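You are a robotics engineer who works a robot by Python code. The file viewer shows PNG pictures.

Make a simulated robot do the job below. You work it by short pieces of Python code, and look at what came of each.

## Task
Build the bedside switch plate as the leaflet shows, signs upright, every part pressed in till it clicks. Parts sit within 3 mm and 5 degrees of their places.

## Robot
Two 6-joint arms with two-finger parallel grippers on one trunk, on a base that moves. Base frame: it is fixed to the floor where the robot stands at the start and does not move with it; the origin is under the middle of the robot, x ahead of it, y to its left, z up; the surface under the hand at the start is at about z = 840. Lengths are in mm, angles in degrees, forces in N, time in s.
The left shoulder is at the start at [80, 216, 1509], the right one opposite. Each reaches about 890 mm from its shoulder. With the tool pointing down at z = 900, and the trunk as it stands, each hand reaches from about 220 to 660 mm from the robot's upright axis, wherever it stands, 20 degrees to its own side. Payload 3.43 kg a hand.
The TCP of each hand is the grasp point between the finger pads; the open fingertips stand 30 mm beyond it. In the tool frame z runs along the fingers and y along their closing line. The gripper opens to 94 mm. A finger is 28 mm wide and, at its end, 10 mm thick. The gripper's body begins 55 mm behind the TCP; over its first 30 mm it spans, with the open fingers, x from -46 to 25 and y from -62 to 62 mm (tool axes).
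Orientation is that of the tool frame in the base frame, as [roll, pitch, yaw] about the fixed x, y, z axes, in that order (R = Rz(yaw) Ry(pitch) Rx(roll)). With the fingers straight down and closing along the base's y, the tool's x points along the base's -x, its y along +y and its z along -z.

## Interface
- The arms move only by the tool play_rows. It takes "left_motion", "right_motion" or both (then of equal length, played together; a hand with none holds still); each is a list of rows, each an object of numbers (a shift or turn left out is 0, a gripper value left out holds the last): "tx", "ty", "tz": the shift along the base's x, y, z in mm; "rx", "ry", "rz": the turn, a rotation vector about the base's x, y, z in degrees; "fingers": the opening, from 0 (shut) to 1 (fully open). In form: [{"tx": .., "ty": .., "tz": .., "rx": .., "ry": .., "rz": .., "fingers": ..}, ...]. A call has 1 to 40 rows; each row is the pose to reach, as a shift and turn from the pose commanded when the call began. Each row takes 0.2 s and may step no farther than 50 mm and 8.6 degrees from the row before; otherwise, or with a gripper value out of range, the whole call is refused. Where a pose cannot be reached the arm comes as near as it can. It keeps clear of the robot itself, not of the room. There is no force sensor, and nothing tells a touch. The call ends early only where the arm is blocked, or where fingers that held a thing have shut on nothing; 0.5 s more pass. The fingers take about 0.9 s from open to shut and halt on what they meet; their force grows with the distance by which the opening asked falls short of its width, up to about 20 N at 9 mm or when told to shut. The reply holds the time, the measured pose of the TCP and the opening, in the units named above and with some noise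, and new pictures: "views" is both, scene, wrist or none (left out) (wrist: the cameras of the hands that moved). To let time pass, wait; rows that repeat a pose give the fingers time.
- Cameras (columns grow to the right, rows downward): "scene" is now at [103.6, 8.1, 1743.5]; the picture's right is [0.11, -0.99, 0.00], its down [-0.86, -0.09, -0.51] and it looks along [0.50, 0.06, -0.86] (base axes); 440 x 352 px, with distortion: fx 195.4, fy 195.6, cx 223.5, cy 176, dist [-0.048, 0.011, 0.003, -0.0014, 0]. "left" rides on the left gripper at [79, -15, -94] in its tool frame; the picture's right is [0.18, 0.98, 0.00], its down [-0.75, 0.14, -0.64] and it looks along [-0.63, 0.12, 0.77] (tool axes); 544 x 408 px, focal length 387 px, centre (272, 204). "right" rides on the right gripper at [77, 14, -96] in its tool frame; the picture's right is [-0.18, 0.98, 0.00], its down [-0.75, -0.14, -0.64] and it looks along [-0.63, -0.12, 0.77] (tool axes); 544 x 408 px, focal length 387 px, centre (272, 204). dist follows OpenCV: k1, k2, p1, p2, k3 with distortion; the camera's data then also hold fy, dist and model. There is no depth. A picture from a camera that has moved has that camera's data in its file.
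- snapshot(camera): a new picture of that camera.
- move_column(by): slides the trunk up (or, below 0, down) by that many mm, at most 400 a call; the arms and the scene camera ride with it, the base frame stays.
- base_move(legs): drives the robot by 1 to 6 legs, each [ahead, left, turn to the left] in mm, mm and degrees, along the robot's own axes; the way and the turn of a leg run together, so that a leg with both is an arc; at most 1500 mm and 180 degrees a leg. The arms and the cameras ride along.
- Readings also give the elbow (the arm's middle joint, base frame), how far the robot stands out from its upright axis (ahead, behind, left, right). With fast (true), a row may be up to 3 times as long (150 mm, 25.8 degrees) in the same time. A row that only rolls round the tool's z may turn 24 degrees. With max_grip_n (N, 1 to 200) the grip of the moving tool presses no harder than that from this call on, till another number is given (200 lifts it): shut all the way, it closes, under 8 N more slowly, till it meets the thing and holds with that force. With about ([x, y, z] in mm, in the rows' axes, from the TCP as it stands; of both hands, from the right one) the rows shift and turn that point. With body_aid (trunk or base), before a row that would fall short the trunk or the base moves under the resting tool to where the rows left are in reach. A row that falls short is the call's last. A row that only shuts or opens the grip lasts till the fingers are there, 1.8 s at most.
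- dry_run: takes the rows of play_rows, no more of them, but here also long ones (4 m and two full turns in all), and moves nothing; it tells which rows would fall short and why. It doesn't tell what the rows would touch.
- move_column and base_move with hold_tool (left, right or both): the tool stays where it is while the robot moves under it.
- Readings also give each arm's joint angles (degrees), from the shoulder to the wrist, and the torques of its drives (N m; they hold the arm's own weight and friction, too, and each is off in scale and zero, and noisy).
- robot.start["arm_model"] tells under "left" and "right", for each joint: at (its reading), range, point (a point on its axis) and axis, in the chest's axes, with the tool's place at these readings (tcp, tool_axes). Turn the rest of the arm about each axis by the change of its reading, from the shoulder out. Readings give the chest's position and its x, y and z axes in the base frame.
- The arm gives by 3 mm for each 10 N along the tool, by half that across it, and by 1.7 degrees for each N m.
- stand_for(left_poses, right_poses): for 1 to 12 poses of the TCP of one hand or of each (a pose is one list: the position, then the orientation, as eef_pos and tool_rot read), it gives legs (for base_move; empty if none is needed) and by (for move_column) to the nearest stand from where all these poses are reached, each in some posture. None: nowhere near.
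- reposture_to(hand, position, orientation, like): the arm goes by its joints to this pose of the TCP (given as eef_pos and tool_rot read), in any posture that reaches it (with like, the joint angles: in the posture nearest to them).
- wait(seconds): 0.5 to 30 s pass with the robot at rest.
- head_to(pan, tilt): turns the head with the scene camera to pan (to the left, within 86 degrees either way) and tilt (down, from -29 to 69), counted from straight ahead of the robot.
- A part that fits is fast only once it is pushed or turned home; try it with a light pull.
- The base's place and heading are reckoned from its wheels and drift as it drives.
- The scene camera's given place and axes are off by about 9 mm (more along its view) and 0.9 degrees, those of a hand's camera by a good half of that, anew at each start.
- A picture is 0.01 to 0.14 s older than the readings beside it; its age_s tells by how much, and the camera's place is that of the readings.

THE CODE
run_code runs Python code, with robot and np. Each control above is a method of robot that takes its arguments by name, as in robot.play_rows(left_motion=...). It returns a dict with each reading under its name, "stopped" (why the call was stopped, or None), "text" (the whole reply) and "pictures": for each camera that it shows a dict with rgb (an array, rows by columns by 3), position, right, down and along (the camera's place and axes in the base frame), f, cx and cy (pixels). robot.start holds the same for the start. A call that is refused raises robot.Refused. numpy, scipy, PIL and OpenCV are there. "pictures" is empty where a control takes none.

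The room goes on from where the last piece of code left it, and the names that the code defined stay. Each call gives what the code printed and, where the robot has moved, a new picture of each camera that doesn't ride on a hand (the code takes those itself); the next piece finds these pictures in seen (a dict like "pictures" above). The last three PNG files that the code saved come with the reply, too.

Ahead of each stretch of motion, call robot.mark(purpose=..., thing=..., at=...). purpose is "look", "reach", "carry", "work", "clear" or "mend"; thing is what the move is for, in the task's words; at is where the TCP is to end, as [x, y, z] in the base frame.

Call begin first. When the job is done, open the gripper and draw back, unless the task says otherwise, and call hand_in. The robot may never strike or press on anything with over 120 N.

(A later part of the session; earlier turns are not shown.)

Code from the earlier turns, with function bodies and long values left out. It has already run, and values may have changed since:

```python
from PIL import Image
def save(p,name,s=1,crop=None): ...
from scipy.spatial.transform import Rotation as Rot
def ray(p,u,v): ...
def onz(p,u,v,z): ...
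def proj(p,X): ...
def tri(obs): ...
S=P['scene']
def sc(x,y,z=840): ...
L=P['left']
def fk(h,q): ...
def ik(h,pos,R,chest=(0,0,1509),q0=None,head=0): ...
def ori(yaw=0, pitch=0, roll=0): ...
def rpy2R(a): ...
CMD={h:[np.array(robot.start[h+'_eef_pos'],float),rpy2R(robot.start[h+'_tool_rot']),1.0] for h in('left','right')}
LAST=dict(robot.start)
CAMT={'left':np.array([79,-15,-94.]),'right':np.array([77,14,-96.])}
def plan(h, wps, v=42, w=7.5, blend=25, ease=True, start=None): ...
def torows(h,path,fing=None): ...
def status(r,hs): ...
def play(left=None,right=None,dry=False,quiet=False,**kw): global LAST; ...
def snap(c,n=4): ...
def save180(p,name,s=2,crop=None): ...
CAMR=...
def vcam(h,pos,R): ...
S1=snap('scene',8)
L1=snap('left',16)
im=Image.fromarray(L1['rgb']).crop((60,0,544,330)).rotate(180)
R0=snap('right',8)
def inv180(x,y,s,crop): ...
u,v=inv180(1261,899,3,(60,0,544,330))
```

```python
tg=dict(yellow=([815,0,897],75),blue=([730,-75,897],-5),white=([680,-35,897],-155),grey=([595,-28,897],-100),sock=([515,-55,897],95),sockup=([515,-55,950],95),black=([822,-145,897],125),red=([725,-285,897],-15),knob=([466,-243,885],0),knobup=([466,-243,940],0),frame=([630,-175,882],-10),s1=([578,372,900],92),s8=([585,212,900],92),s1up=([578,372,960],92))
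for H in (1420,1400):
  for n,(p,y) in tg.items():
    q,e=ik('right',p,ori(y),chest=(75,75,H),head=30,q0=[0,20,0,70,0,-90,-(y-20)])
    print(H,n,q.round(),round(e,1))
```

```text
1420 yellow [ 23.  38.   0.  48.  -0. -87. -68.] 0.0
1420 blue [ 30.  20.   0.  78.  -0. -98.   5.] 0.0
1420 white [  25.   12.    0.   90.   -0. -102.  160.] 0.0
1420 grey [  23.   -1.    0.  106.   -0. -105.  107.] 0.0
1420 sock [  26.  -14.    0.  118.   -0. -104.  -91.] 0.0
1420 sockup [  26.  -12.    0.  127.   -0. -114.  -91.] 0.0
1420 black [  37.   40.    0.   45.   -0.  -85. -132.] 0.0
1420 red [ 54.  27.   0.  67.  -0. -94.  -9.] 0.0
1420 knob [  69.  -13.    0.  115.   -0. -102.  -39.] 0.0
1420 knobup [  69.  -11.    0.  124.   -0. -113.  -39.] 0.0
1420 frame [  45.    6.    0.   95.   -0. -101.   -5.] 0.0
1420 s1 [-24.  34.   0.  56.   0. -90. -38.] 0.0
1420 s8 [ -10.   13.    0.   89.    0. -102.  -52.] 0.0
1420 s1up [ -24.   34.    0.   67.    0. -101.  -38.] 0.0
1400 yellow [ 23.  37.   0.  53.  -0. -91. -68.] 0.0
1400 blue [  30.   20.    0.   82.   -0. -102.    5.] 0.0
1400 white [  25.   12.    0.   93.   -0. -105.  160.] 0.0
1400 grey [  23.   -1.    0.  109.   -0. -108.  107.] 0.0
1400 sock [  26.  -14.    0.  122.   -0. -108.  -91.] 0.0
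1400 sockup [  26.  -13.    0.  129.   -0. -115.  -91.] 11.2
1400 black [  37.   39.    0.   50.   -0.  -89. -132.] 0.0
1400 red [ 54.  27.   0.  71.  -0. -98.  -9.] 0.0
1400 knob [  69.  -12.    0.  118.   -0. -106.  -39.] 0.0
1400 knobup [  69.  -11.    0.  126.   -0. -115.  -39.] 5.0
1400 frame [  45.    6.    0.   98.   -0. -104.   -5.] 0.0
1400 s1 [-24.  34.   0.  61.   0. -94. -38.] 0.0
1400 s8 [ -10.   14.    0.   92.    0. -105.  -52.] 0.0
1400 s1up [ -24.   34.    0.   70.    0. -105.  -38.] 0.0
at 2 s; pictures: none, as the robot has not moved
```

```python
robot.mark(purpose='reach',thing='yellow switch',at=[534,112,1000])
r=robot.base_move(legs=[[93,54,30]],hold_tool='left');LAST=r
print(r['text'])
r=robot.head_to(pan=-28,tilt=58);LAST=r
print(r['text'])
S2=snap('scene',8);R2=snap('right',8);L2=snap('left',8)
save180(R2,'r.png',2);save180(L2,'l.png',2);save(S2,'s.png',5,(100,90,360,260))
```

```text
time: 7.0
left_eef_pos: [469.6, 475.6, 1089.8]
left_tool_rot: [-180.0, 39.9, 173.7]
left_finger_gap: 93.9
left_joint angles: [1.3, 2.4, 0.0, 112.1, 23.7, -82.0, -34.6]
left_joint torques: [-1.56, 10.25, -0.87, 5.76, 0.55, 0.8, -0.11]
left_elbow: [79.2, 330.0, 1146.9]
right_eef_pos: [535.0, 116.1, 999.2]
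right_tool_rot: [-180.0, 0.0, -149.6]
right_finger_gap: 94.1
right_joint angles: [-2.9, -2.3, 0.0, 109.7, 0.0, -107.4, 2.9]
right_joint torques: [-0.35, 7.23, 0.15, 6.44, 0.12, -0.01, 0.02]
right_elbow: [273.4, -55.8, 1142.6]
trunk travel left (down, up): [-840.0, 0.0]
robot x, y, heading: [74.4, 79.0, 30.4]
stands out: [600.0, 412.0, 371.0, 356.0]
chest position: [75.9, 76.6, 1507.4]
chest axes: [[0.8624, 0.5062, -0.0003], [-0.5062, 0.8624, -0.0002], [0.0001, 0.0004, 1.0]]
head pan, tilt: [6.3, 59.6]
time: 8.4
left_eef_pos: [469.6, 475.4, 1089.8]
left_tool_rot: [-179.9, 39.9, 173.7]
left_finger_gap: 93.9
left_joint angles: [1.4, 2.4, 0.0, 112.1, 23.7, -82.0, -34.6]
left_joint torques: [-1.52, 10.72, -0.97, 6.06, 0.51, 0.76, -0.07]
left_elbow: [79.2, 330.0, 1146.9]
right_eef_pos: [535.0, 115.7, 999.2]
right_tool_rot: [-180.0, 0.0, -149.6]
right_finger_gap: 94.1
right_joint angles: [-2.9, -2.3, 0.0, 109.8, 0.0, -107.4, 2.9]
right_joint torques: [-0.37, 7.25, 0.05, 6.46, 0.07, -0.04, 0.04]
right_elbow: [273.4, -55.8, 1142.6]
trunk travel left (down, up): [-840.0, 0.0]
robot x, y, heading: [74.4, 79.0, 30.4]
stands out: [600.0, 412.0, 371.0, 356.0]
chest position: [75.9, 76.2, 1507.4]
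chest axes: [[0.8625, 0.506, -0.0002], [-0.506, 0.8625, 0.0], [0.0001, 0.0001, 1.0]]
head pan, tilt: [-28.1, 57.9]
at 8 s; pictures: scene, r.png, l.png, s.png
```

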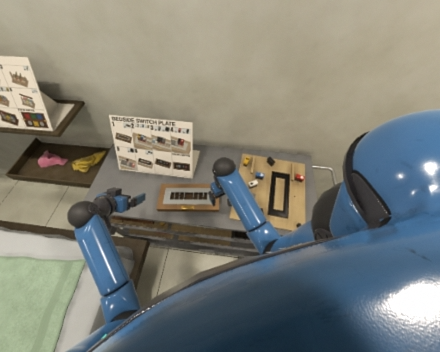

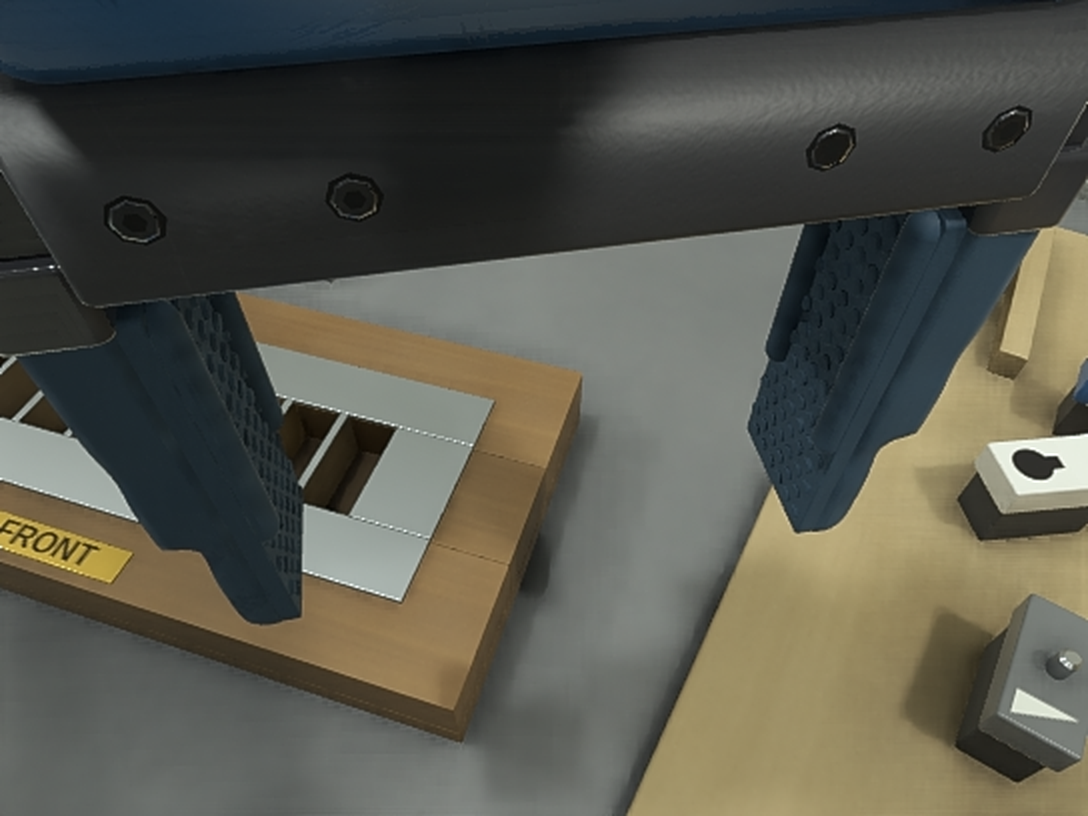

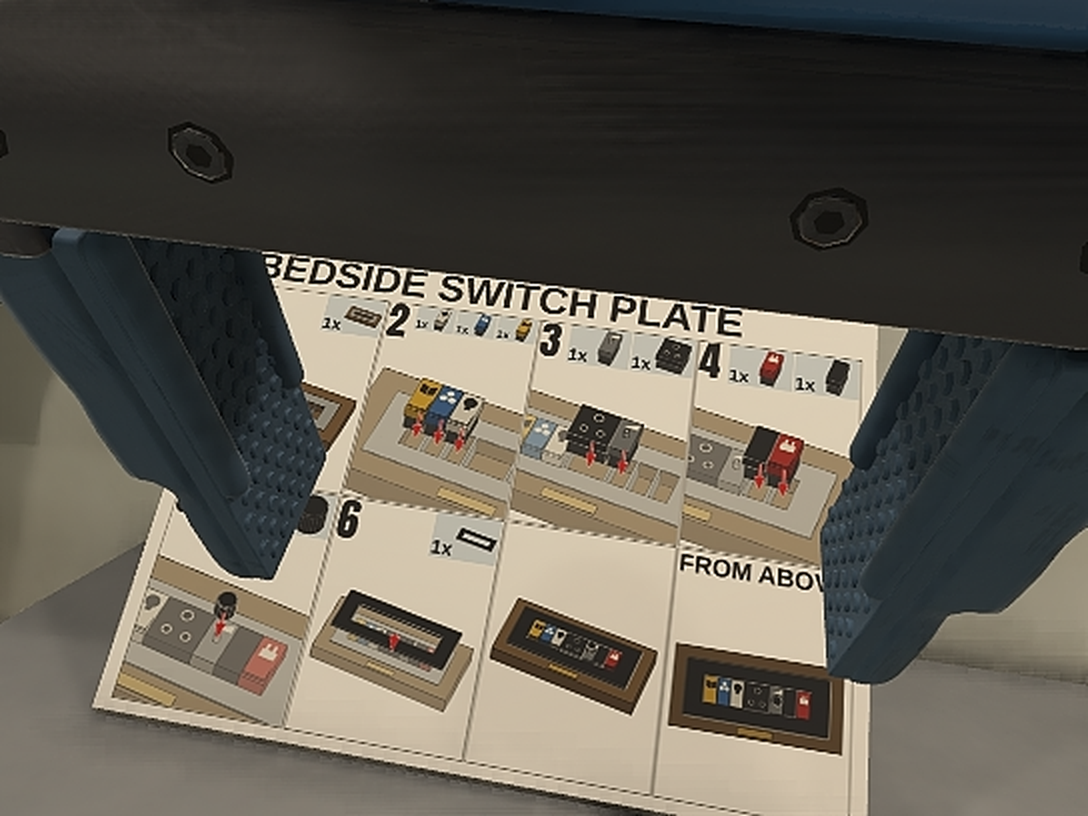

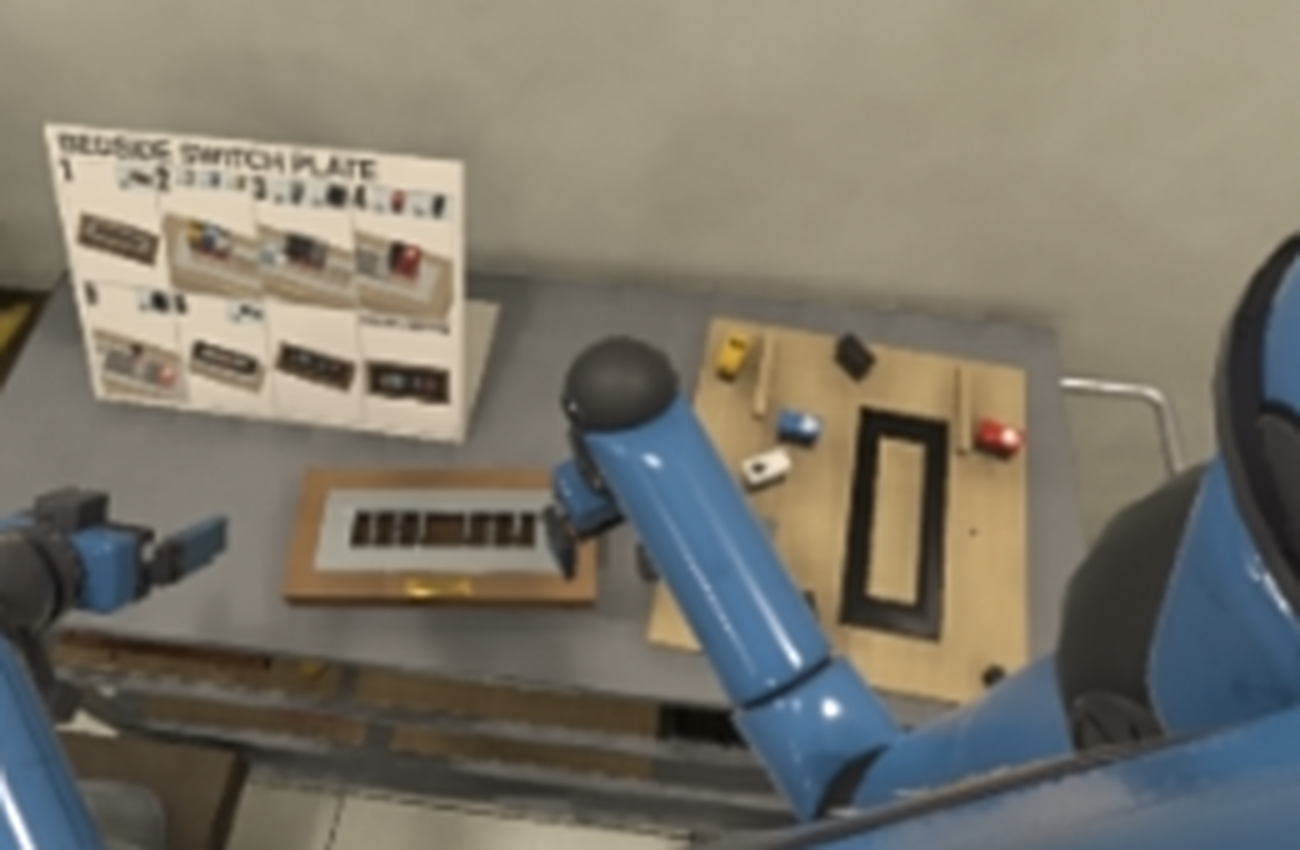

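```python
for h in('left','right'):
    CMD[h]=[np.array(LAST[h+'_eef_pos'],float),rpy2R(LAST[h+'_tool_rot']),1.0]
def f180(x,y,s=2,crop=(0,0,544,408)): return (crop[2]-x/s-.5, crop[3]-y/s-.5)
def s1(x,y): return (140+x/6-.5,110+y/6-.5)
def s2(x,y): return (100+x/5-.5,90+y/5-.5)
for p,h in((L1,'left'),(L2,'left'),(R0,'right'),(R2,'right')):
    M=np.array([p['right'],p['down'],p['along']]).T
    print(p['R'].T@(p['position']-p['tcp']),Rot.from_matrix(p['R'].T@M@CAMR[h].T).as_rotvec(degrees=True))
print('wood TR',tri([(L,170,57),(R2,*f180(581,371))]))
print('plate TR',tri([(L,204.5,31),(R2,*f180(493,401))]))
print('slot8 TR',tri([(L,245,5),(R2,*f180(397,428))]))
print('wood TR sc',tri([(S1,*s1(434,326)),(R2,*f180(581,371))]))
print('white sign',tri([(S1,*s1(618,338)),(S2,*s2(760,468)),(R2,*f180(1035,463))]))
print('board TL',tri([(S1,*s1(586,168)),(S2,*s2(711,317))]),onz(S2,*s2(711,317),845),onz(S1,*s1(586,168),845))
for z in (840,845,850): print('board edge',onz(R2,*f180(772,487),z),onz(R2,*f180(630,812),z),onz(L,78,0,z),onz(L,74.5,85,z))
save180(R2,'r.png',6,(0,0,190,320))
save180(R2,'r2.png',5,(240,20,544,270))
```

```text
[ 78.4  -15.49 -93.37] [0.13 0.12 0.04]
[ 80.26 -15.11 -95.11] [ 0.17 -0.02  0.12]
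[ 76.6  14.  -97.3] [0.   0.01 0.  ]
[ 77.15  14.54 -96.7 ] [-0.07 -0.1   0.06]
wood TR (array([640.65, 139.65, 893.92]), [array([-0.3,  0.2]), array([ 0.3, -0.1])])
plate TR (array([616.99, 164.21, 893.45]), [array([-0.9,  0.7]), array([ 1.1, -0.6])])
slot8 TR (array([594.87, 190.9 , 892.52]), [array([-2. ,  1.9]), array([ 2.5, -1.4])])
wood TR sc (array([708.25, 149.64, 823.37]), [array([-1.4,  0.5]), array([-8.8,  1.4])])
white sign (array([700.49, -32.52, 846.65]), [array([0.3, 0.4]), array([-0.1,  0.2]), array([1.3, 3.9])])
board TL (array([928.19,  14.23, 818.27]), [array([-0.1,  0.1]), array([ 0.1, -0.1])]) [905.62  17.09 845.  ] [905.34  13.57 845.  ]
board edge [654.99  62.23 840.  ] [522.85  83.63 840.  ] [627.66  52.85 840.  ] [705.36  39.81 840.  ]
board edge [651.2   62.75 845.  ] [521.64  83.74 845.  ] [626.18  54.87 845.  ] [702.8   42.02 845.  ]
board edge [647.41  63.28 850.  ] [520.43  83.85 850.  ] [624.71  56.9  850.  ] [700.25  44.22 850.  ]
at 8 s; pictures: r.png, r2.png
```

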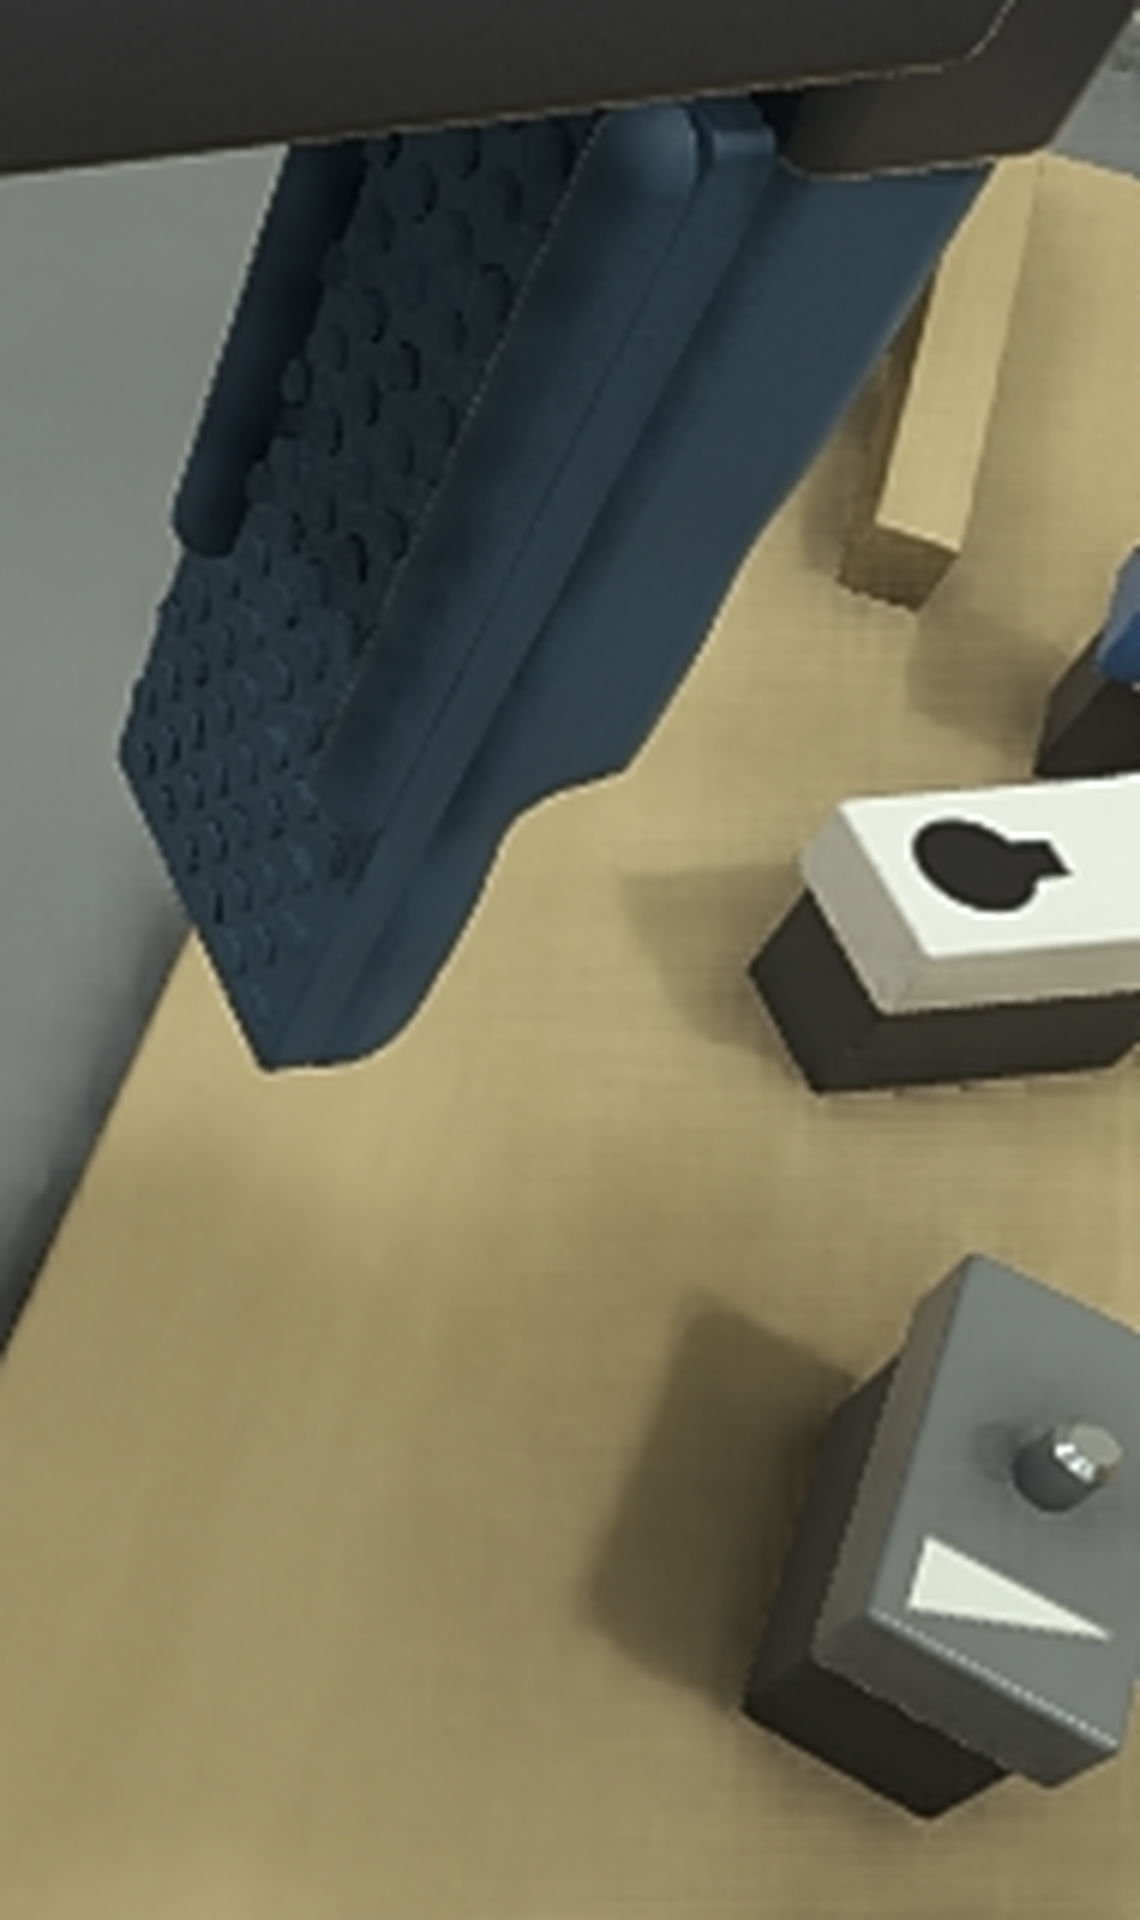

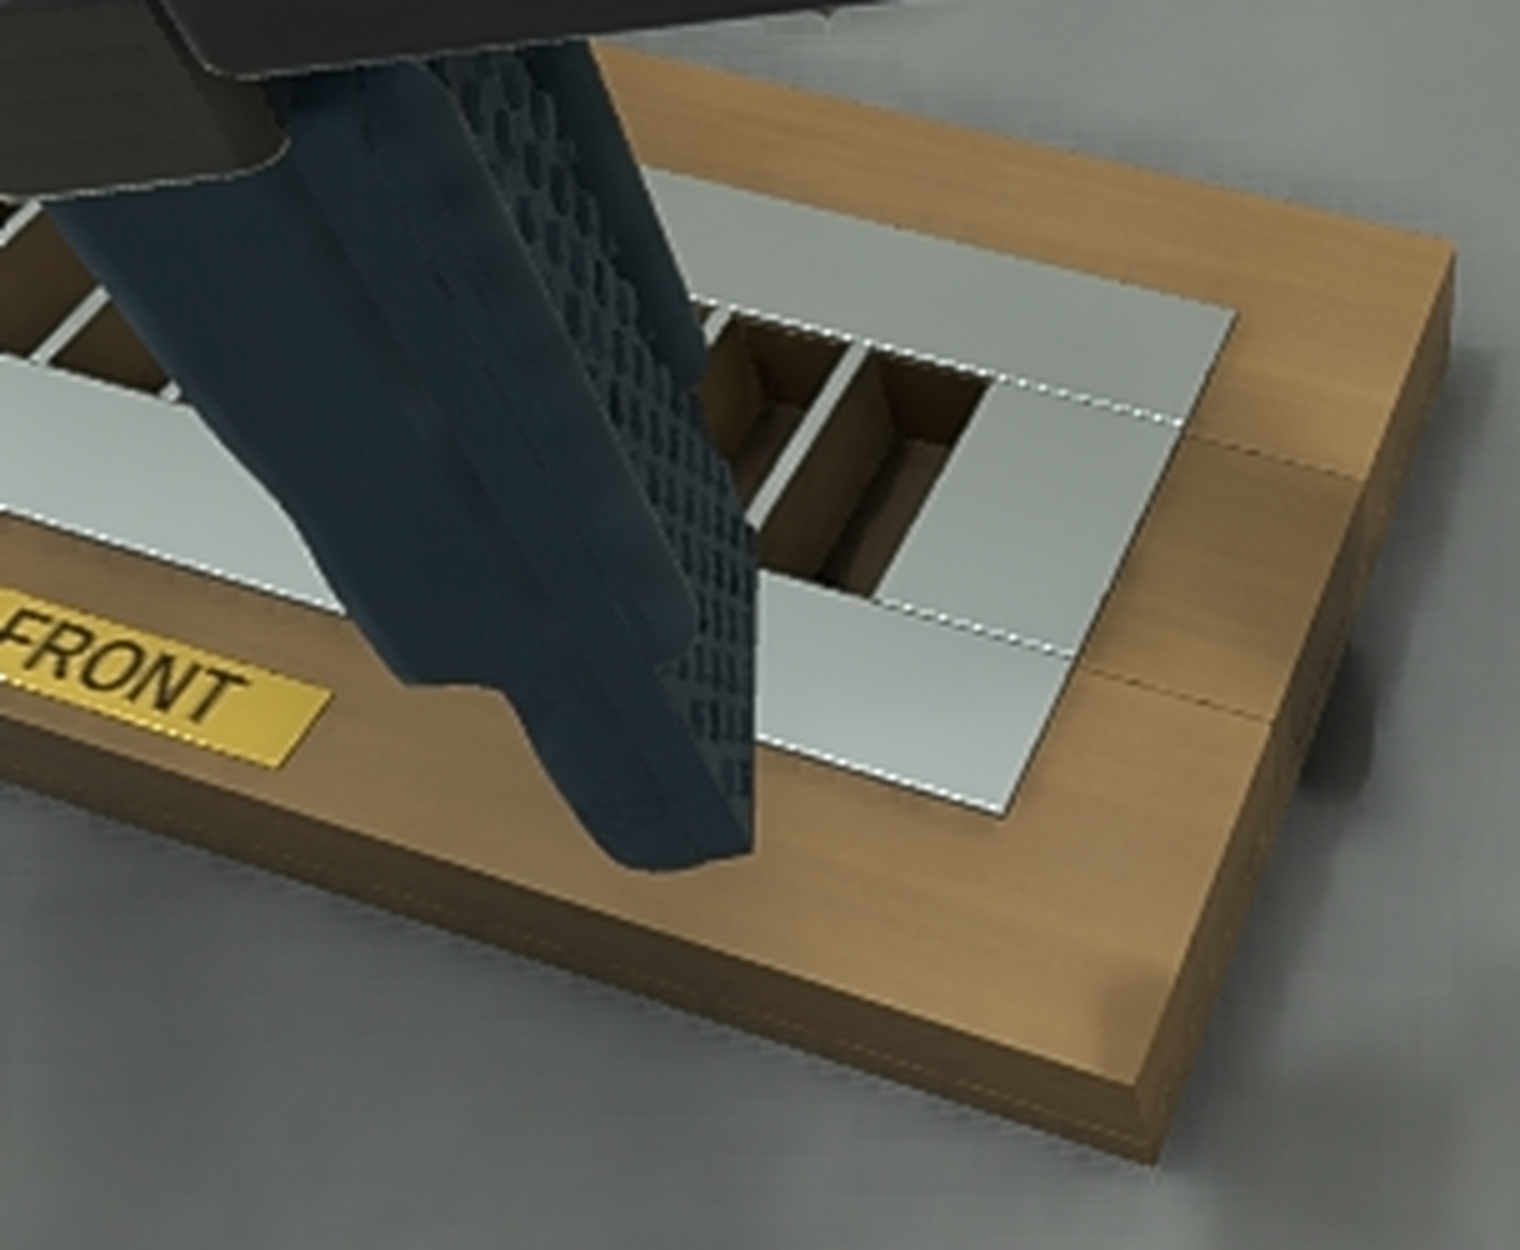

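```python
def toolcam(h,dp=np.zeros(3),dr=np.zeros(3)):
    M=Rot.from_rotvec(dr,degrees=True).as_matrix()@CAMR[h]
    return dict(position=CAMT[h]+dp,right=M[:,0],down=M[:,1],along=M[:,2],f=387.1,cx=272.,cy=204.)
tc=toolcam('right')
FP=[f180(120,755,6,(0,0,190,320)),f180(263,1070,6,(0,0,190,320)),f180(759,535,5,(240,20,544,270)),f180(754,852,5,(240,20,544,270))]
for (u,v),y in zip(FP,(-47,-47,47,47)):
    o,d=ray(tc,u,v);print((u,v),o+d*(y-o[1])/d[1],o+d*(30-o[2])/d[2])
c=(0,0,190,320)
for z in (875,880,885):
    g=[onz(R2,*f180(x,y,6,c),z) for x,y in((975,1254),(873,1610),(1118,1742))]
    print(z,g,np.linalg.norm(g[0]-g[1]),np.linalg.norm(g[2]-g[1]))
    o,d=ray(R2,*f180(742,1707,6,c));print([o+d*(zz-o[2])/d[2] for zz in (840,845,850)])
print(onz(R2,*f180(1035,463),880),onz(S2,*s2(760,468),880),onz(S1,*s1(618,338),880))
print(onz(R2,*f180(920,607,6,c),846),onz(S2,*s2(764,418),846))
for n,(x,y) in dict(yellow=(733,355),blue=(799,423),white=(766,467),black=(855,355),red=(998,436),knob=(995,675)).items(): print(n,onz(S2,*s2(x,y),880))
save(S2,'s.png',14,(232,148,312,198))
```

```text
(169.5, 193.66666666666669) [-14.24 -47.    31.22] [-13.37 -46.41  30.  ]
(145.66666666666666, 141.16666666666666) [ 11.46 -47.    31.24] [ 12.1 -46.4  30. ]
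(391.7, 162.5) [-23.16  47.    42.08] [-14.39  44.11  30.  ]
(392.7, 99.1) [ 6.16 47.   41.92] [12.28 44.15 30.  ]
875 [array([615.79, -16.52, 875.  ]), array([573.69,  -5.96, 875.  ]), array([568.69, -26.51, 875.  ])] 43.41096291049033 21.152519037074256
[array([576.15,  -7.87, 840.  ]), array([573.9 ,  -5.98, 845.  ]), array([571.66,  -4.08, 850.  ])]
880 [array([612.29, -14.13, 880.  ]), array([571.14,  -3.8 , 880.  ]), array([566.26, -23.89, 880.  ])] 42.4283698160926 20.673738615230132
[array([576.15,  -7.87, 840.  ]), array([573.9 ,  -5.98, 845.  ]), array([571.66,  -4.08, 850.  ])]
885 [array([608.79, -11.73, 885.  ]), array([568.59,  -1.65, 885.  ]), array([563.82, -21.27, 885.  ])] 41.44577672169497 20.19495819338598
[array([576.15,  -7.87, 840.  ]), array([573.9 ,  -5.98, 845.  ]), array([571.66,  -4.08, 850.  ])]
[665.19 -16.95 880.  ] [682.21 -28.2  880.  ] [680.36 -29.22 880.  ]
[743.27 -27.43 846.  ] [765.66 -39.71 846.  ]
yellow [824.85  -3.61 880.  ]
blue [738.71 -71.37 880.  ]
white [683.65 -34.4  880.  ]
black [ 830.81 -138.73  880.  ]
red [ 731.53 -280.97  880.  ]
knob [ 473.05 -236.08  880.  ]
at 8 s; pictures: s.png
```

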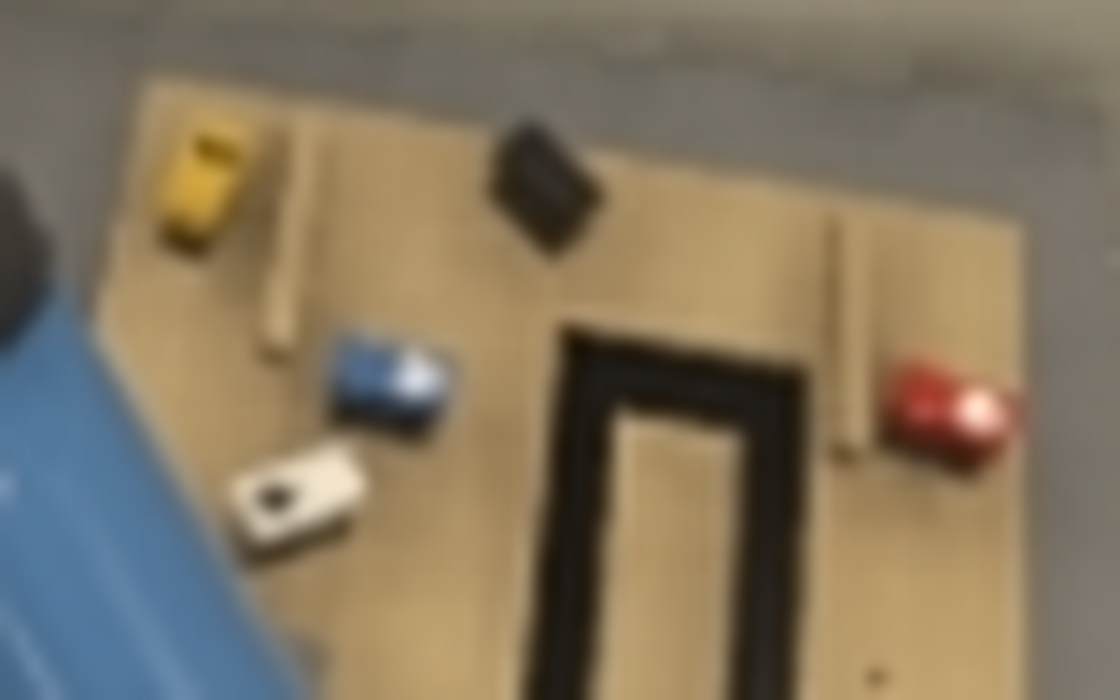

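```python
jig=np.array([[536,160,872],[622,163,872],[612,413,872],[526,410,872],[575,365,900],[580,205,900]])
for cp,R in [([300,470,1025],ori(-44,40)),([300,440,1025],ori(-40,40)),([300,440,1025],ori(-40,43))]:
    tp=np.array(cp)-R@CAMT['left']
    print(tp,proj(vcam('left',tp,R),jig).round().tolist(),ik('left',tp,R,chest=(75,77,1428),head=30.4,q0=LAST['left_joint angles']))
    print('  tips',tp+R@[0,57,30],tp+R@[0,-57,30])
RL=ori(-40,42);tpL=np.array([300,440,1105])-RL@CAMT['left']
pr=plan('right',[([808,2,1030],ori(75),0.68)]);pl=plan('left',[(tpL,RL)])
r=play(left=pl,right=pr,dry=True)
```

```text
[ 397.42  396.78 1003.77] [[178.0, 113.0], [235.0, 141.0], [463.0, 103.0], [431.0, 46.0], [385.0, 127.0], [235.0, 149.0]] (array([   4.21,   -2.56,    0.  ,  116.73,   40.  , -101.42,  -65.84]), np.float64(1.0337530135554109e-13))
  tips [450.88 424.39 980.79] [371.69 342.38 980.79]
[ 402.29  373.75 1003.77] [[172.0, 103.0], [229.0, 135.0], [474.0, 100.0], [455.0, 37.0], [397.0, 122.0], [233.0, 142.0]] (array([ -0.23,  -5.22,   0.  , 119.5 ,  37.5 , -96.69, -59.7 ]), np.float64(1.970816354475023e-11))
  tips [453.7  405.02 980.79] [380.42 317.69 980.79]
[ 403.01  373.14 1010.13] [[174.0, 81.0], [232.0, 114.0], [482.0, 79.0], [464.0, 14.0], [402.0, 101.0], [235.0, 121.0]] (array([  1.02,  -5.63,   0.  , 119.76,  40.52, -95.8 , -60.4 ]), np.float64(9.058735861714547e-12))
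  tips [455.32 403.66 988.19] [382.05 316.33 988.19]
9 rows every row is in reach
at 8 s; pictures: scene
```

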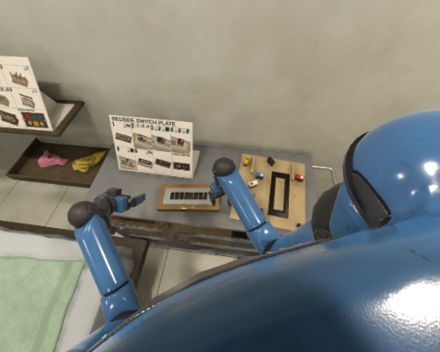

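```python
RL=ori(-36,42);tpL=np.array([300,440,1105])-RL@CAMT['left']
pl=plan('left',[(tpL,RL)])
robot.mark(purpose='reach',thing='yellow switch',at=[808,2,950])
r=play(left=pl,right=pr)
R3=snap('right',8);L3=snap('left',8)
save180(R3,'r.png',2);save180(L3,'l.png',2)
for p,h in((L3,'left'),(R3,'right')):
    M=np.array([p['right'],p['down'],p['along']]).T
    print(p['R'].T@(p['position']-p['tcp']),p['cmd'][1].T@(p['position']-p['cmd'][0]),Rot.from_matrix(p['R'].T@M@CAMR[h].T).as_rotvec(degrees=True))
```

```text
left t 10.7 pos [406.3, 381.6, 1087.3] err [-0.9   0.94 -0.71] rot [-179.8, 42.0, 144.3] roterr [-0.12  0.09  0.17] gap 93.9 stopped None
   q [1.0, -5.8, 0.0, 119.8, 38.3, -93.9, -57.4] tau [-1.2, 7.91, -0.93, 5.59, 0.71, 0.53, -0.08] chest [75.8, 75.6, 1508.9]
right t 10.7 pos [807.9, 2.6, 1030.6] err [-0.1  0.6  0.6] rot [-179.9, 0.1, -105.0] roterr [ 0.07 -0.12 -0.  ] gap 64.8 stopped None
   q [23.1, 35.3, 0.0, 61.8, 0.0, -97.0, -67.9] tau [-0.29, 17.83, 0.08, 6.73, -0.02, 0.1, 0.07] chest [75.8, 75.6, 1508.9]
[ 77.97 -16.85 -93.43] [ 79.33 -16.92 -93.76] [0.12 0.04 0.02]
[ 77.72  13.12 -97.36] [ 77.34  13.54 -97.8 ] [-0.21 -0.07 -0.01]
at 11 s; pictures: scene, r.png, l.png
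```

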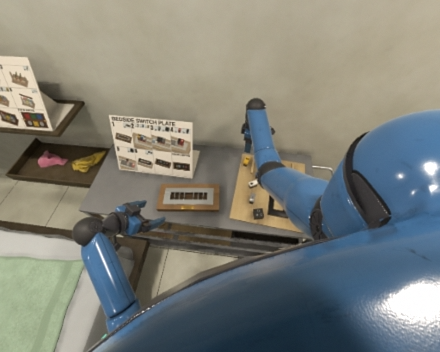

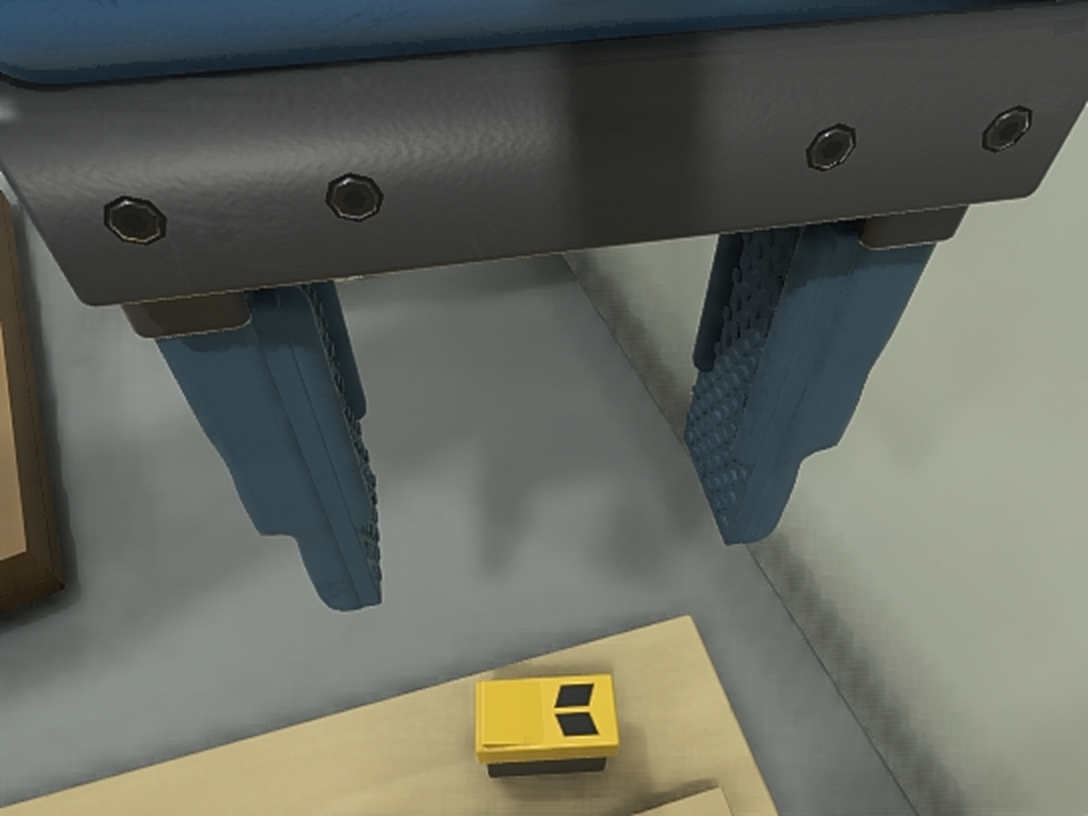

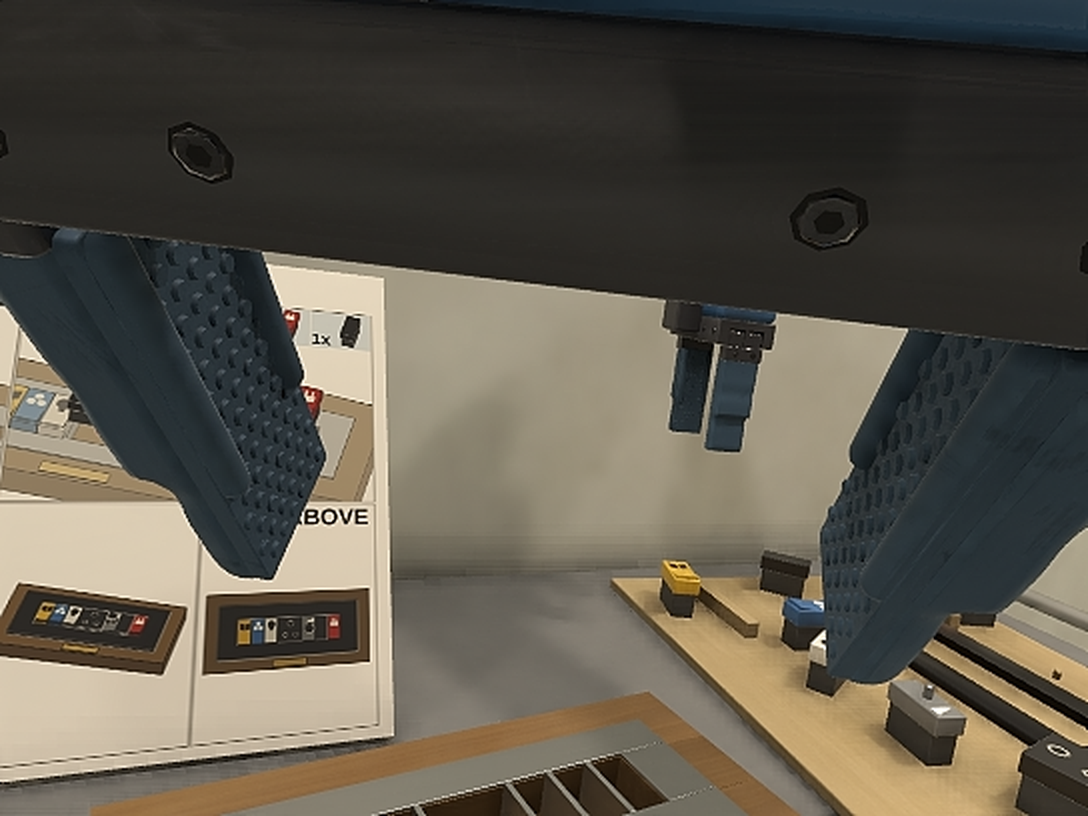

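```python
w1=onz(R3,*f180(563,257),840);w2=onz(R3,*f180(915,812),840);print(w1,w2,np.degrees(np.arctan2(*(w1-w2)[[1,0]])))
print(tri([(R3,*f180(690,616)),(L3,*f180(611,579))]))
print(tri([(R3,*f180(575,710)),(L3,*f180(677,565))]))
print(tri([(R2,*f180(581,371)),(L3,*f180(650,692))]))
for z in (875,880):print([onz(R3,*f180(x,y),z) for x,y in ((477,682),(611,675),(619,743),(477,751))])
save180(R3,'r.png',12,(225,10,315,80))
```

```text
[938.75 246.9  840.  ] [915.35 -65.93 840.  ] 85.72357192068011
(array([880.35,  22.34, 843.29]), [array([ 1.5, -5.3]), array([1.7, 1.4])])
(array([816.97,  -0.83, 879.9 ]), [array([ 2.2, -6.6]), array([2.1, 1.2])])
(array([654.84, 142.98, 870.66]), [array([-0.1, -6.7]), array([2.2, 3.9])])
[array([796.01,  25.56, 875.  ]), array([836.85,   8.6 , 875.  ]), array([828.73, -11.36, 875.  ]), array([787.78,   5.6 , 875.  ])]
[array([795.59,  23.69, 880.  ]), array([835.63,   7.06, 880.  ]), array([827.66, -12.51, 880.  ]), array([787.52,   4.12, 880.  ])]
at 11 s; pictures: r.png
```

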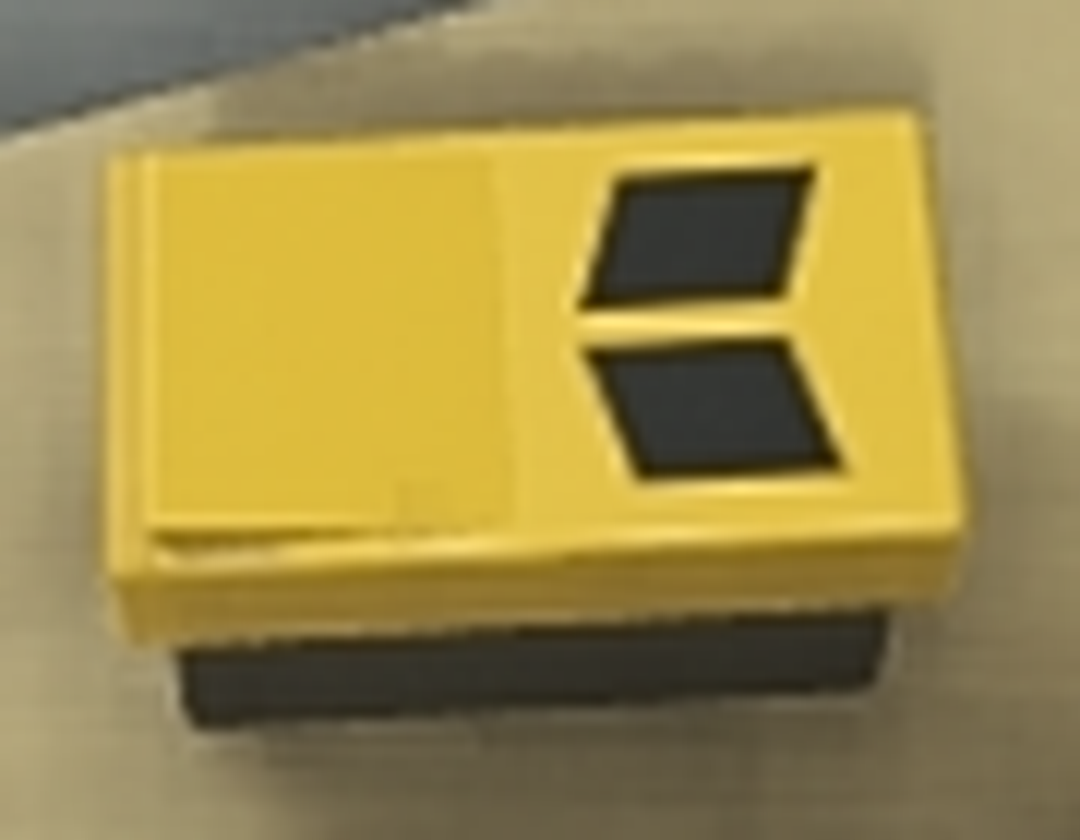

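```python
r=robot.move_column(by=-80);LAST=r
for h in CMD: CMD[h][0]=CMD[h][0]+[0,0,-80]
status(r,['left','right'])
R4=snap('right',8);L4=snap('left',8);S4=snap('scene',8)
save180(R4,'r.png',2);save180(L4,'l.png',2);save180(R4,'r2.png',7,(180,50,370,200))
for p,h in((L4,'left'),(R4,'right')):
    M=np.array([p['right'],p['down'],p['along']]).T
    print(p['R'].T@(p['position']-p['tcp']),p['cmd'][1].T@(p['position']-p['cmd'][0]),Rot.from_matrix(p['R'].T@M@CAMR[h].T).as_rotvec(degrees=True))
```

```text
left t 12.2 pos [408.1, 381.3, 1008.0] err [ 0.9   0.64 -0.01] rot [-179.8, 42.0, 144.3] roterr [-0.12  0.09  0.17] gap 93.9 stopped None
   q [1.0, -5.8, 0.0, 119.9, 38.3, -94.0, -57.4] tau [-1.77, 7.25, -0.99, 5.19, 0.71, 0.68, -0.09] chest [75.8, 77.0, 1428.2]
right t 12.2 pos [809.2, 1.8, 951.3] err [ 1.2 -0.2  1.3] rot [-179.8, 0.0, -105.0] roterr [-0.05 -0.19  0.  ] gap 64.8 stopped None
   q [23.1, 35.3, 0.0, 61.8, 0.0, -96.9, -67.8] tau [-0.28, 18.05, -0.04, 6.44, 0.02, 0.07, 0.04] chest [75.8, 77.0, 1428.2]
[ 79.78 -16.05 -94.12] [ 79.46 -15.32 -93.88] [ 0.15 -0.01 -0.08]
[ 77.68  14.87 -97.55] [ 77.57  14.   -98.8 ] [-0.28 -0.02  0.01]
at 12 s; pictures: scene, r.png, l.png, r2.png
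```

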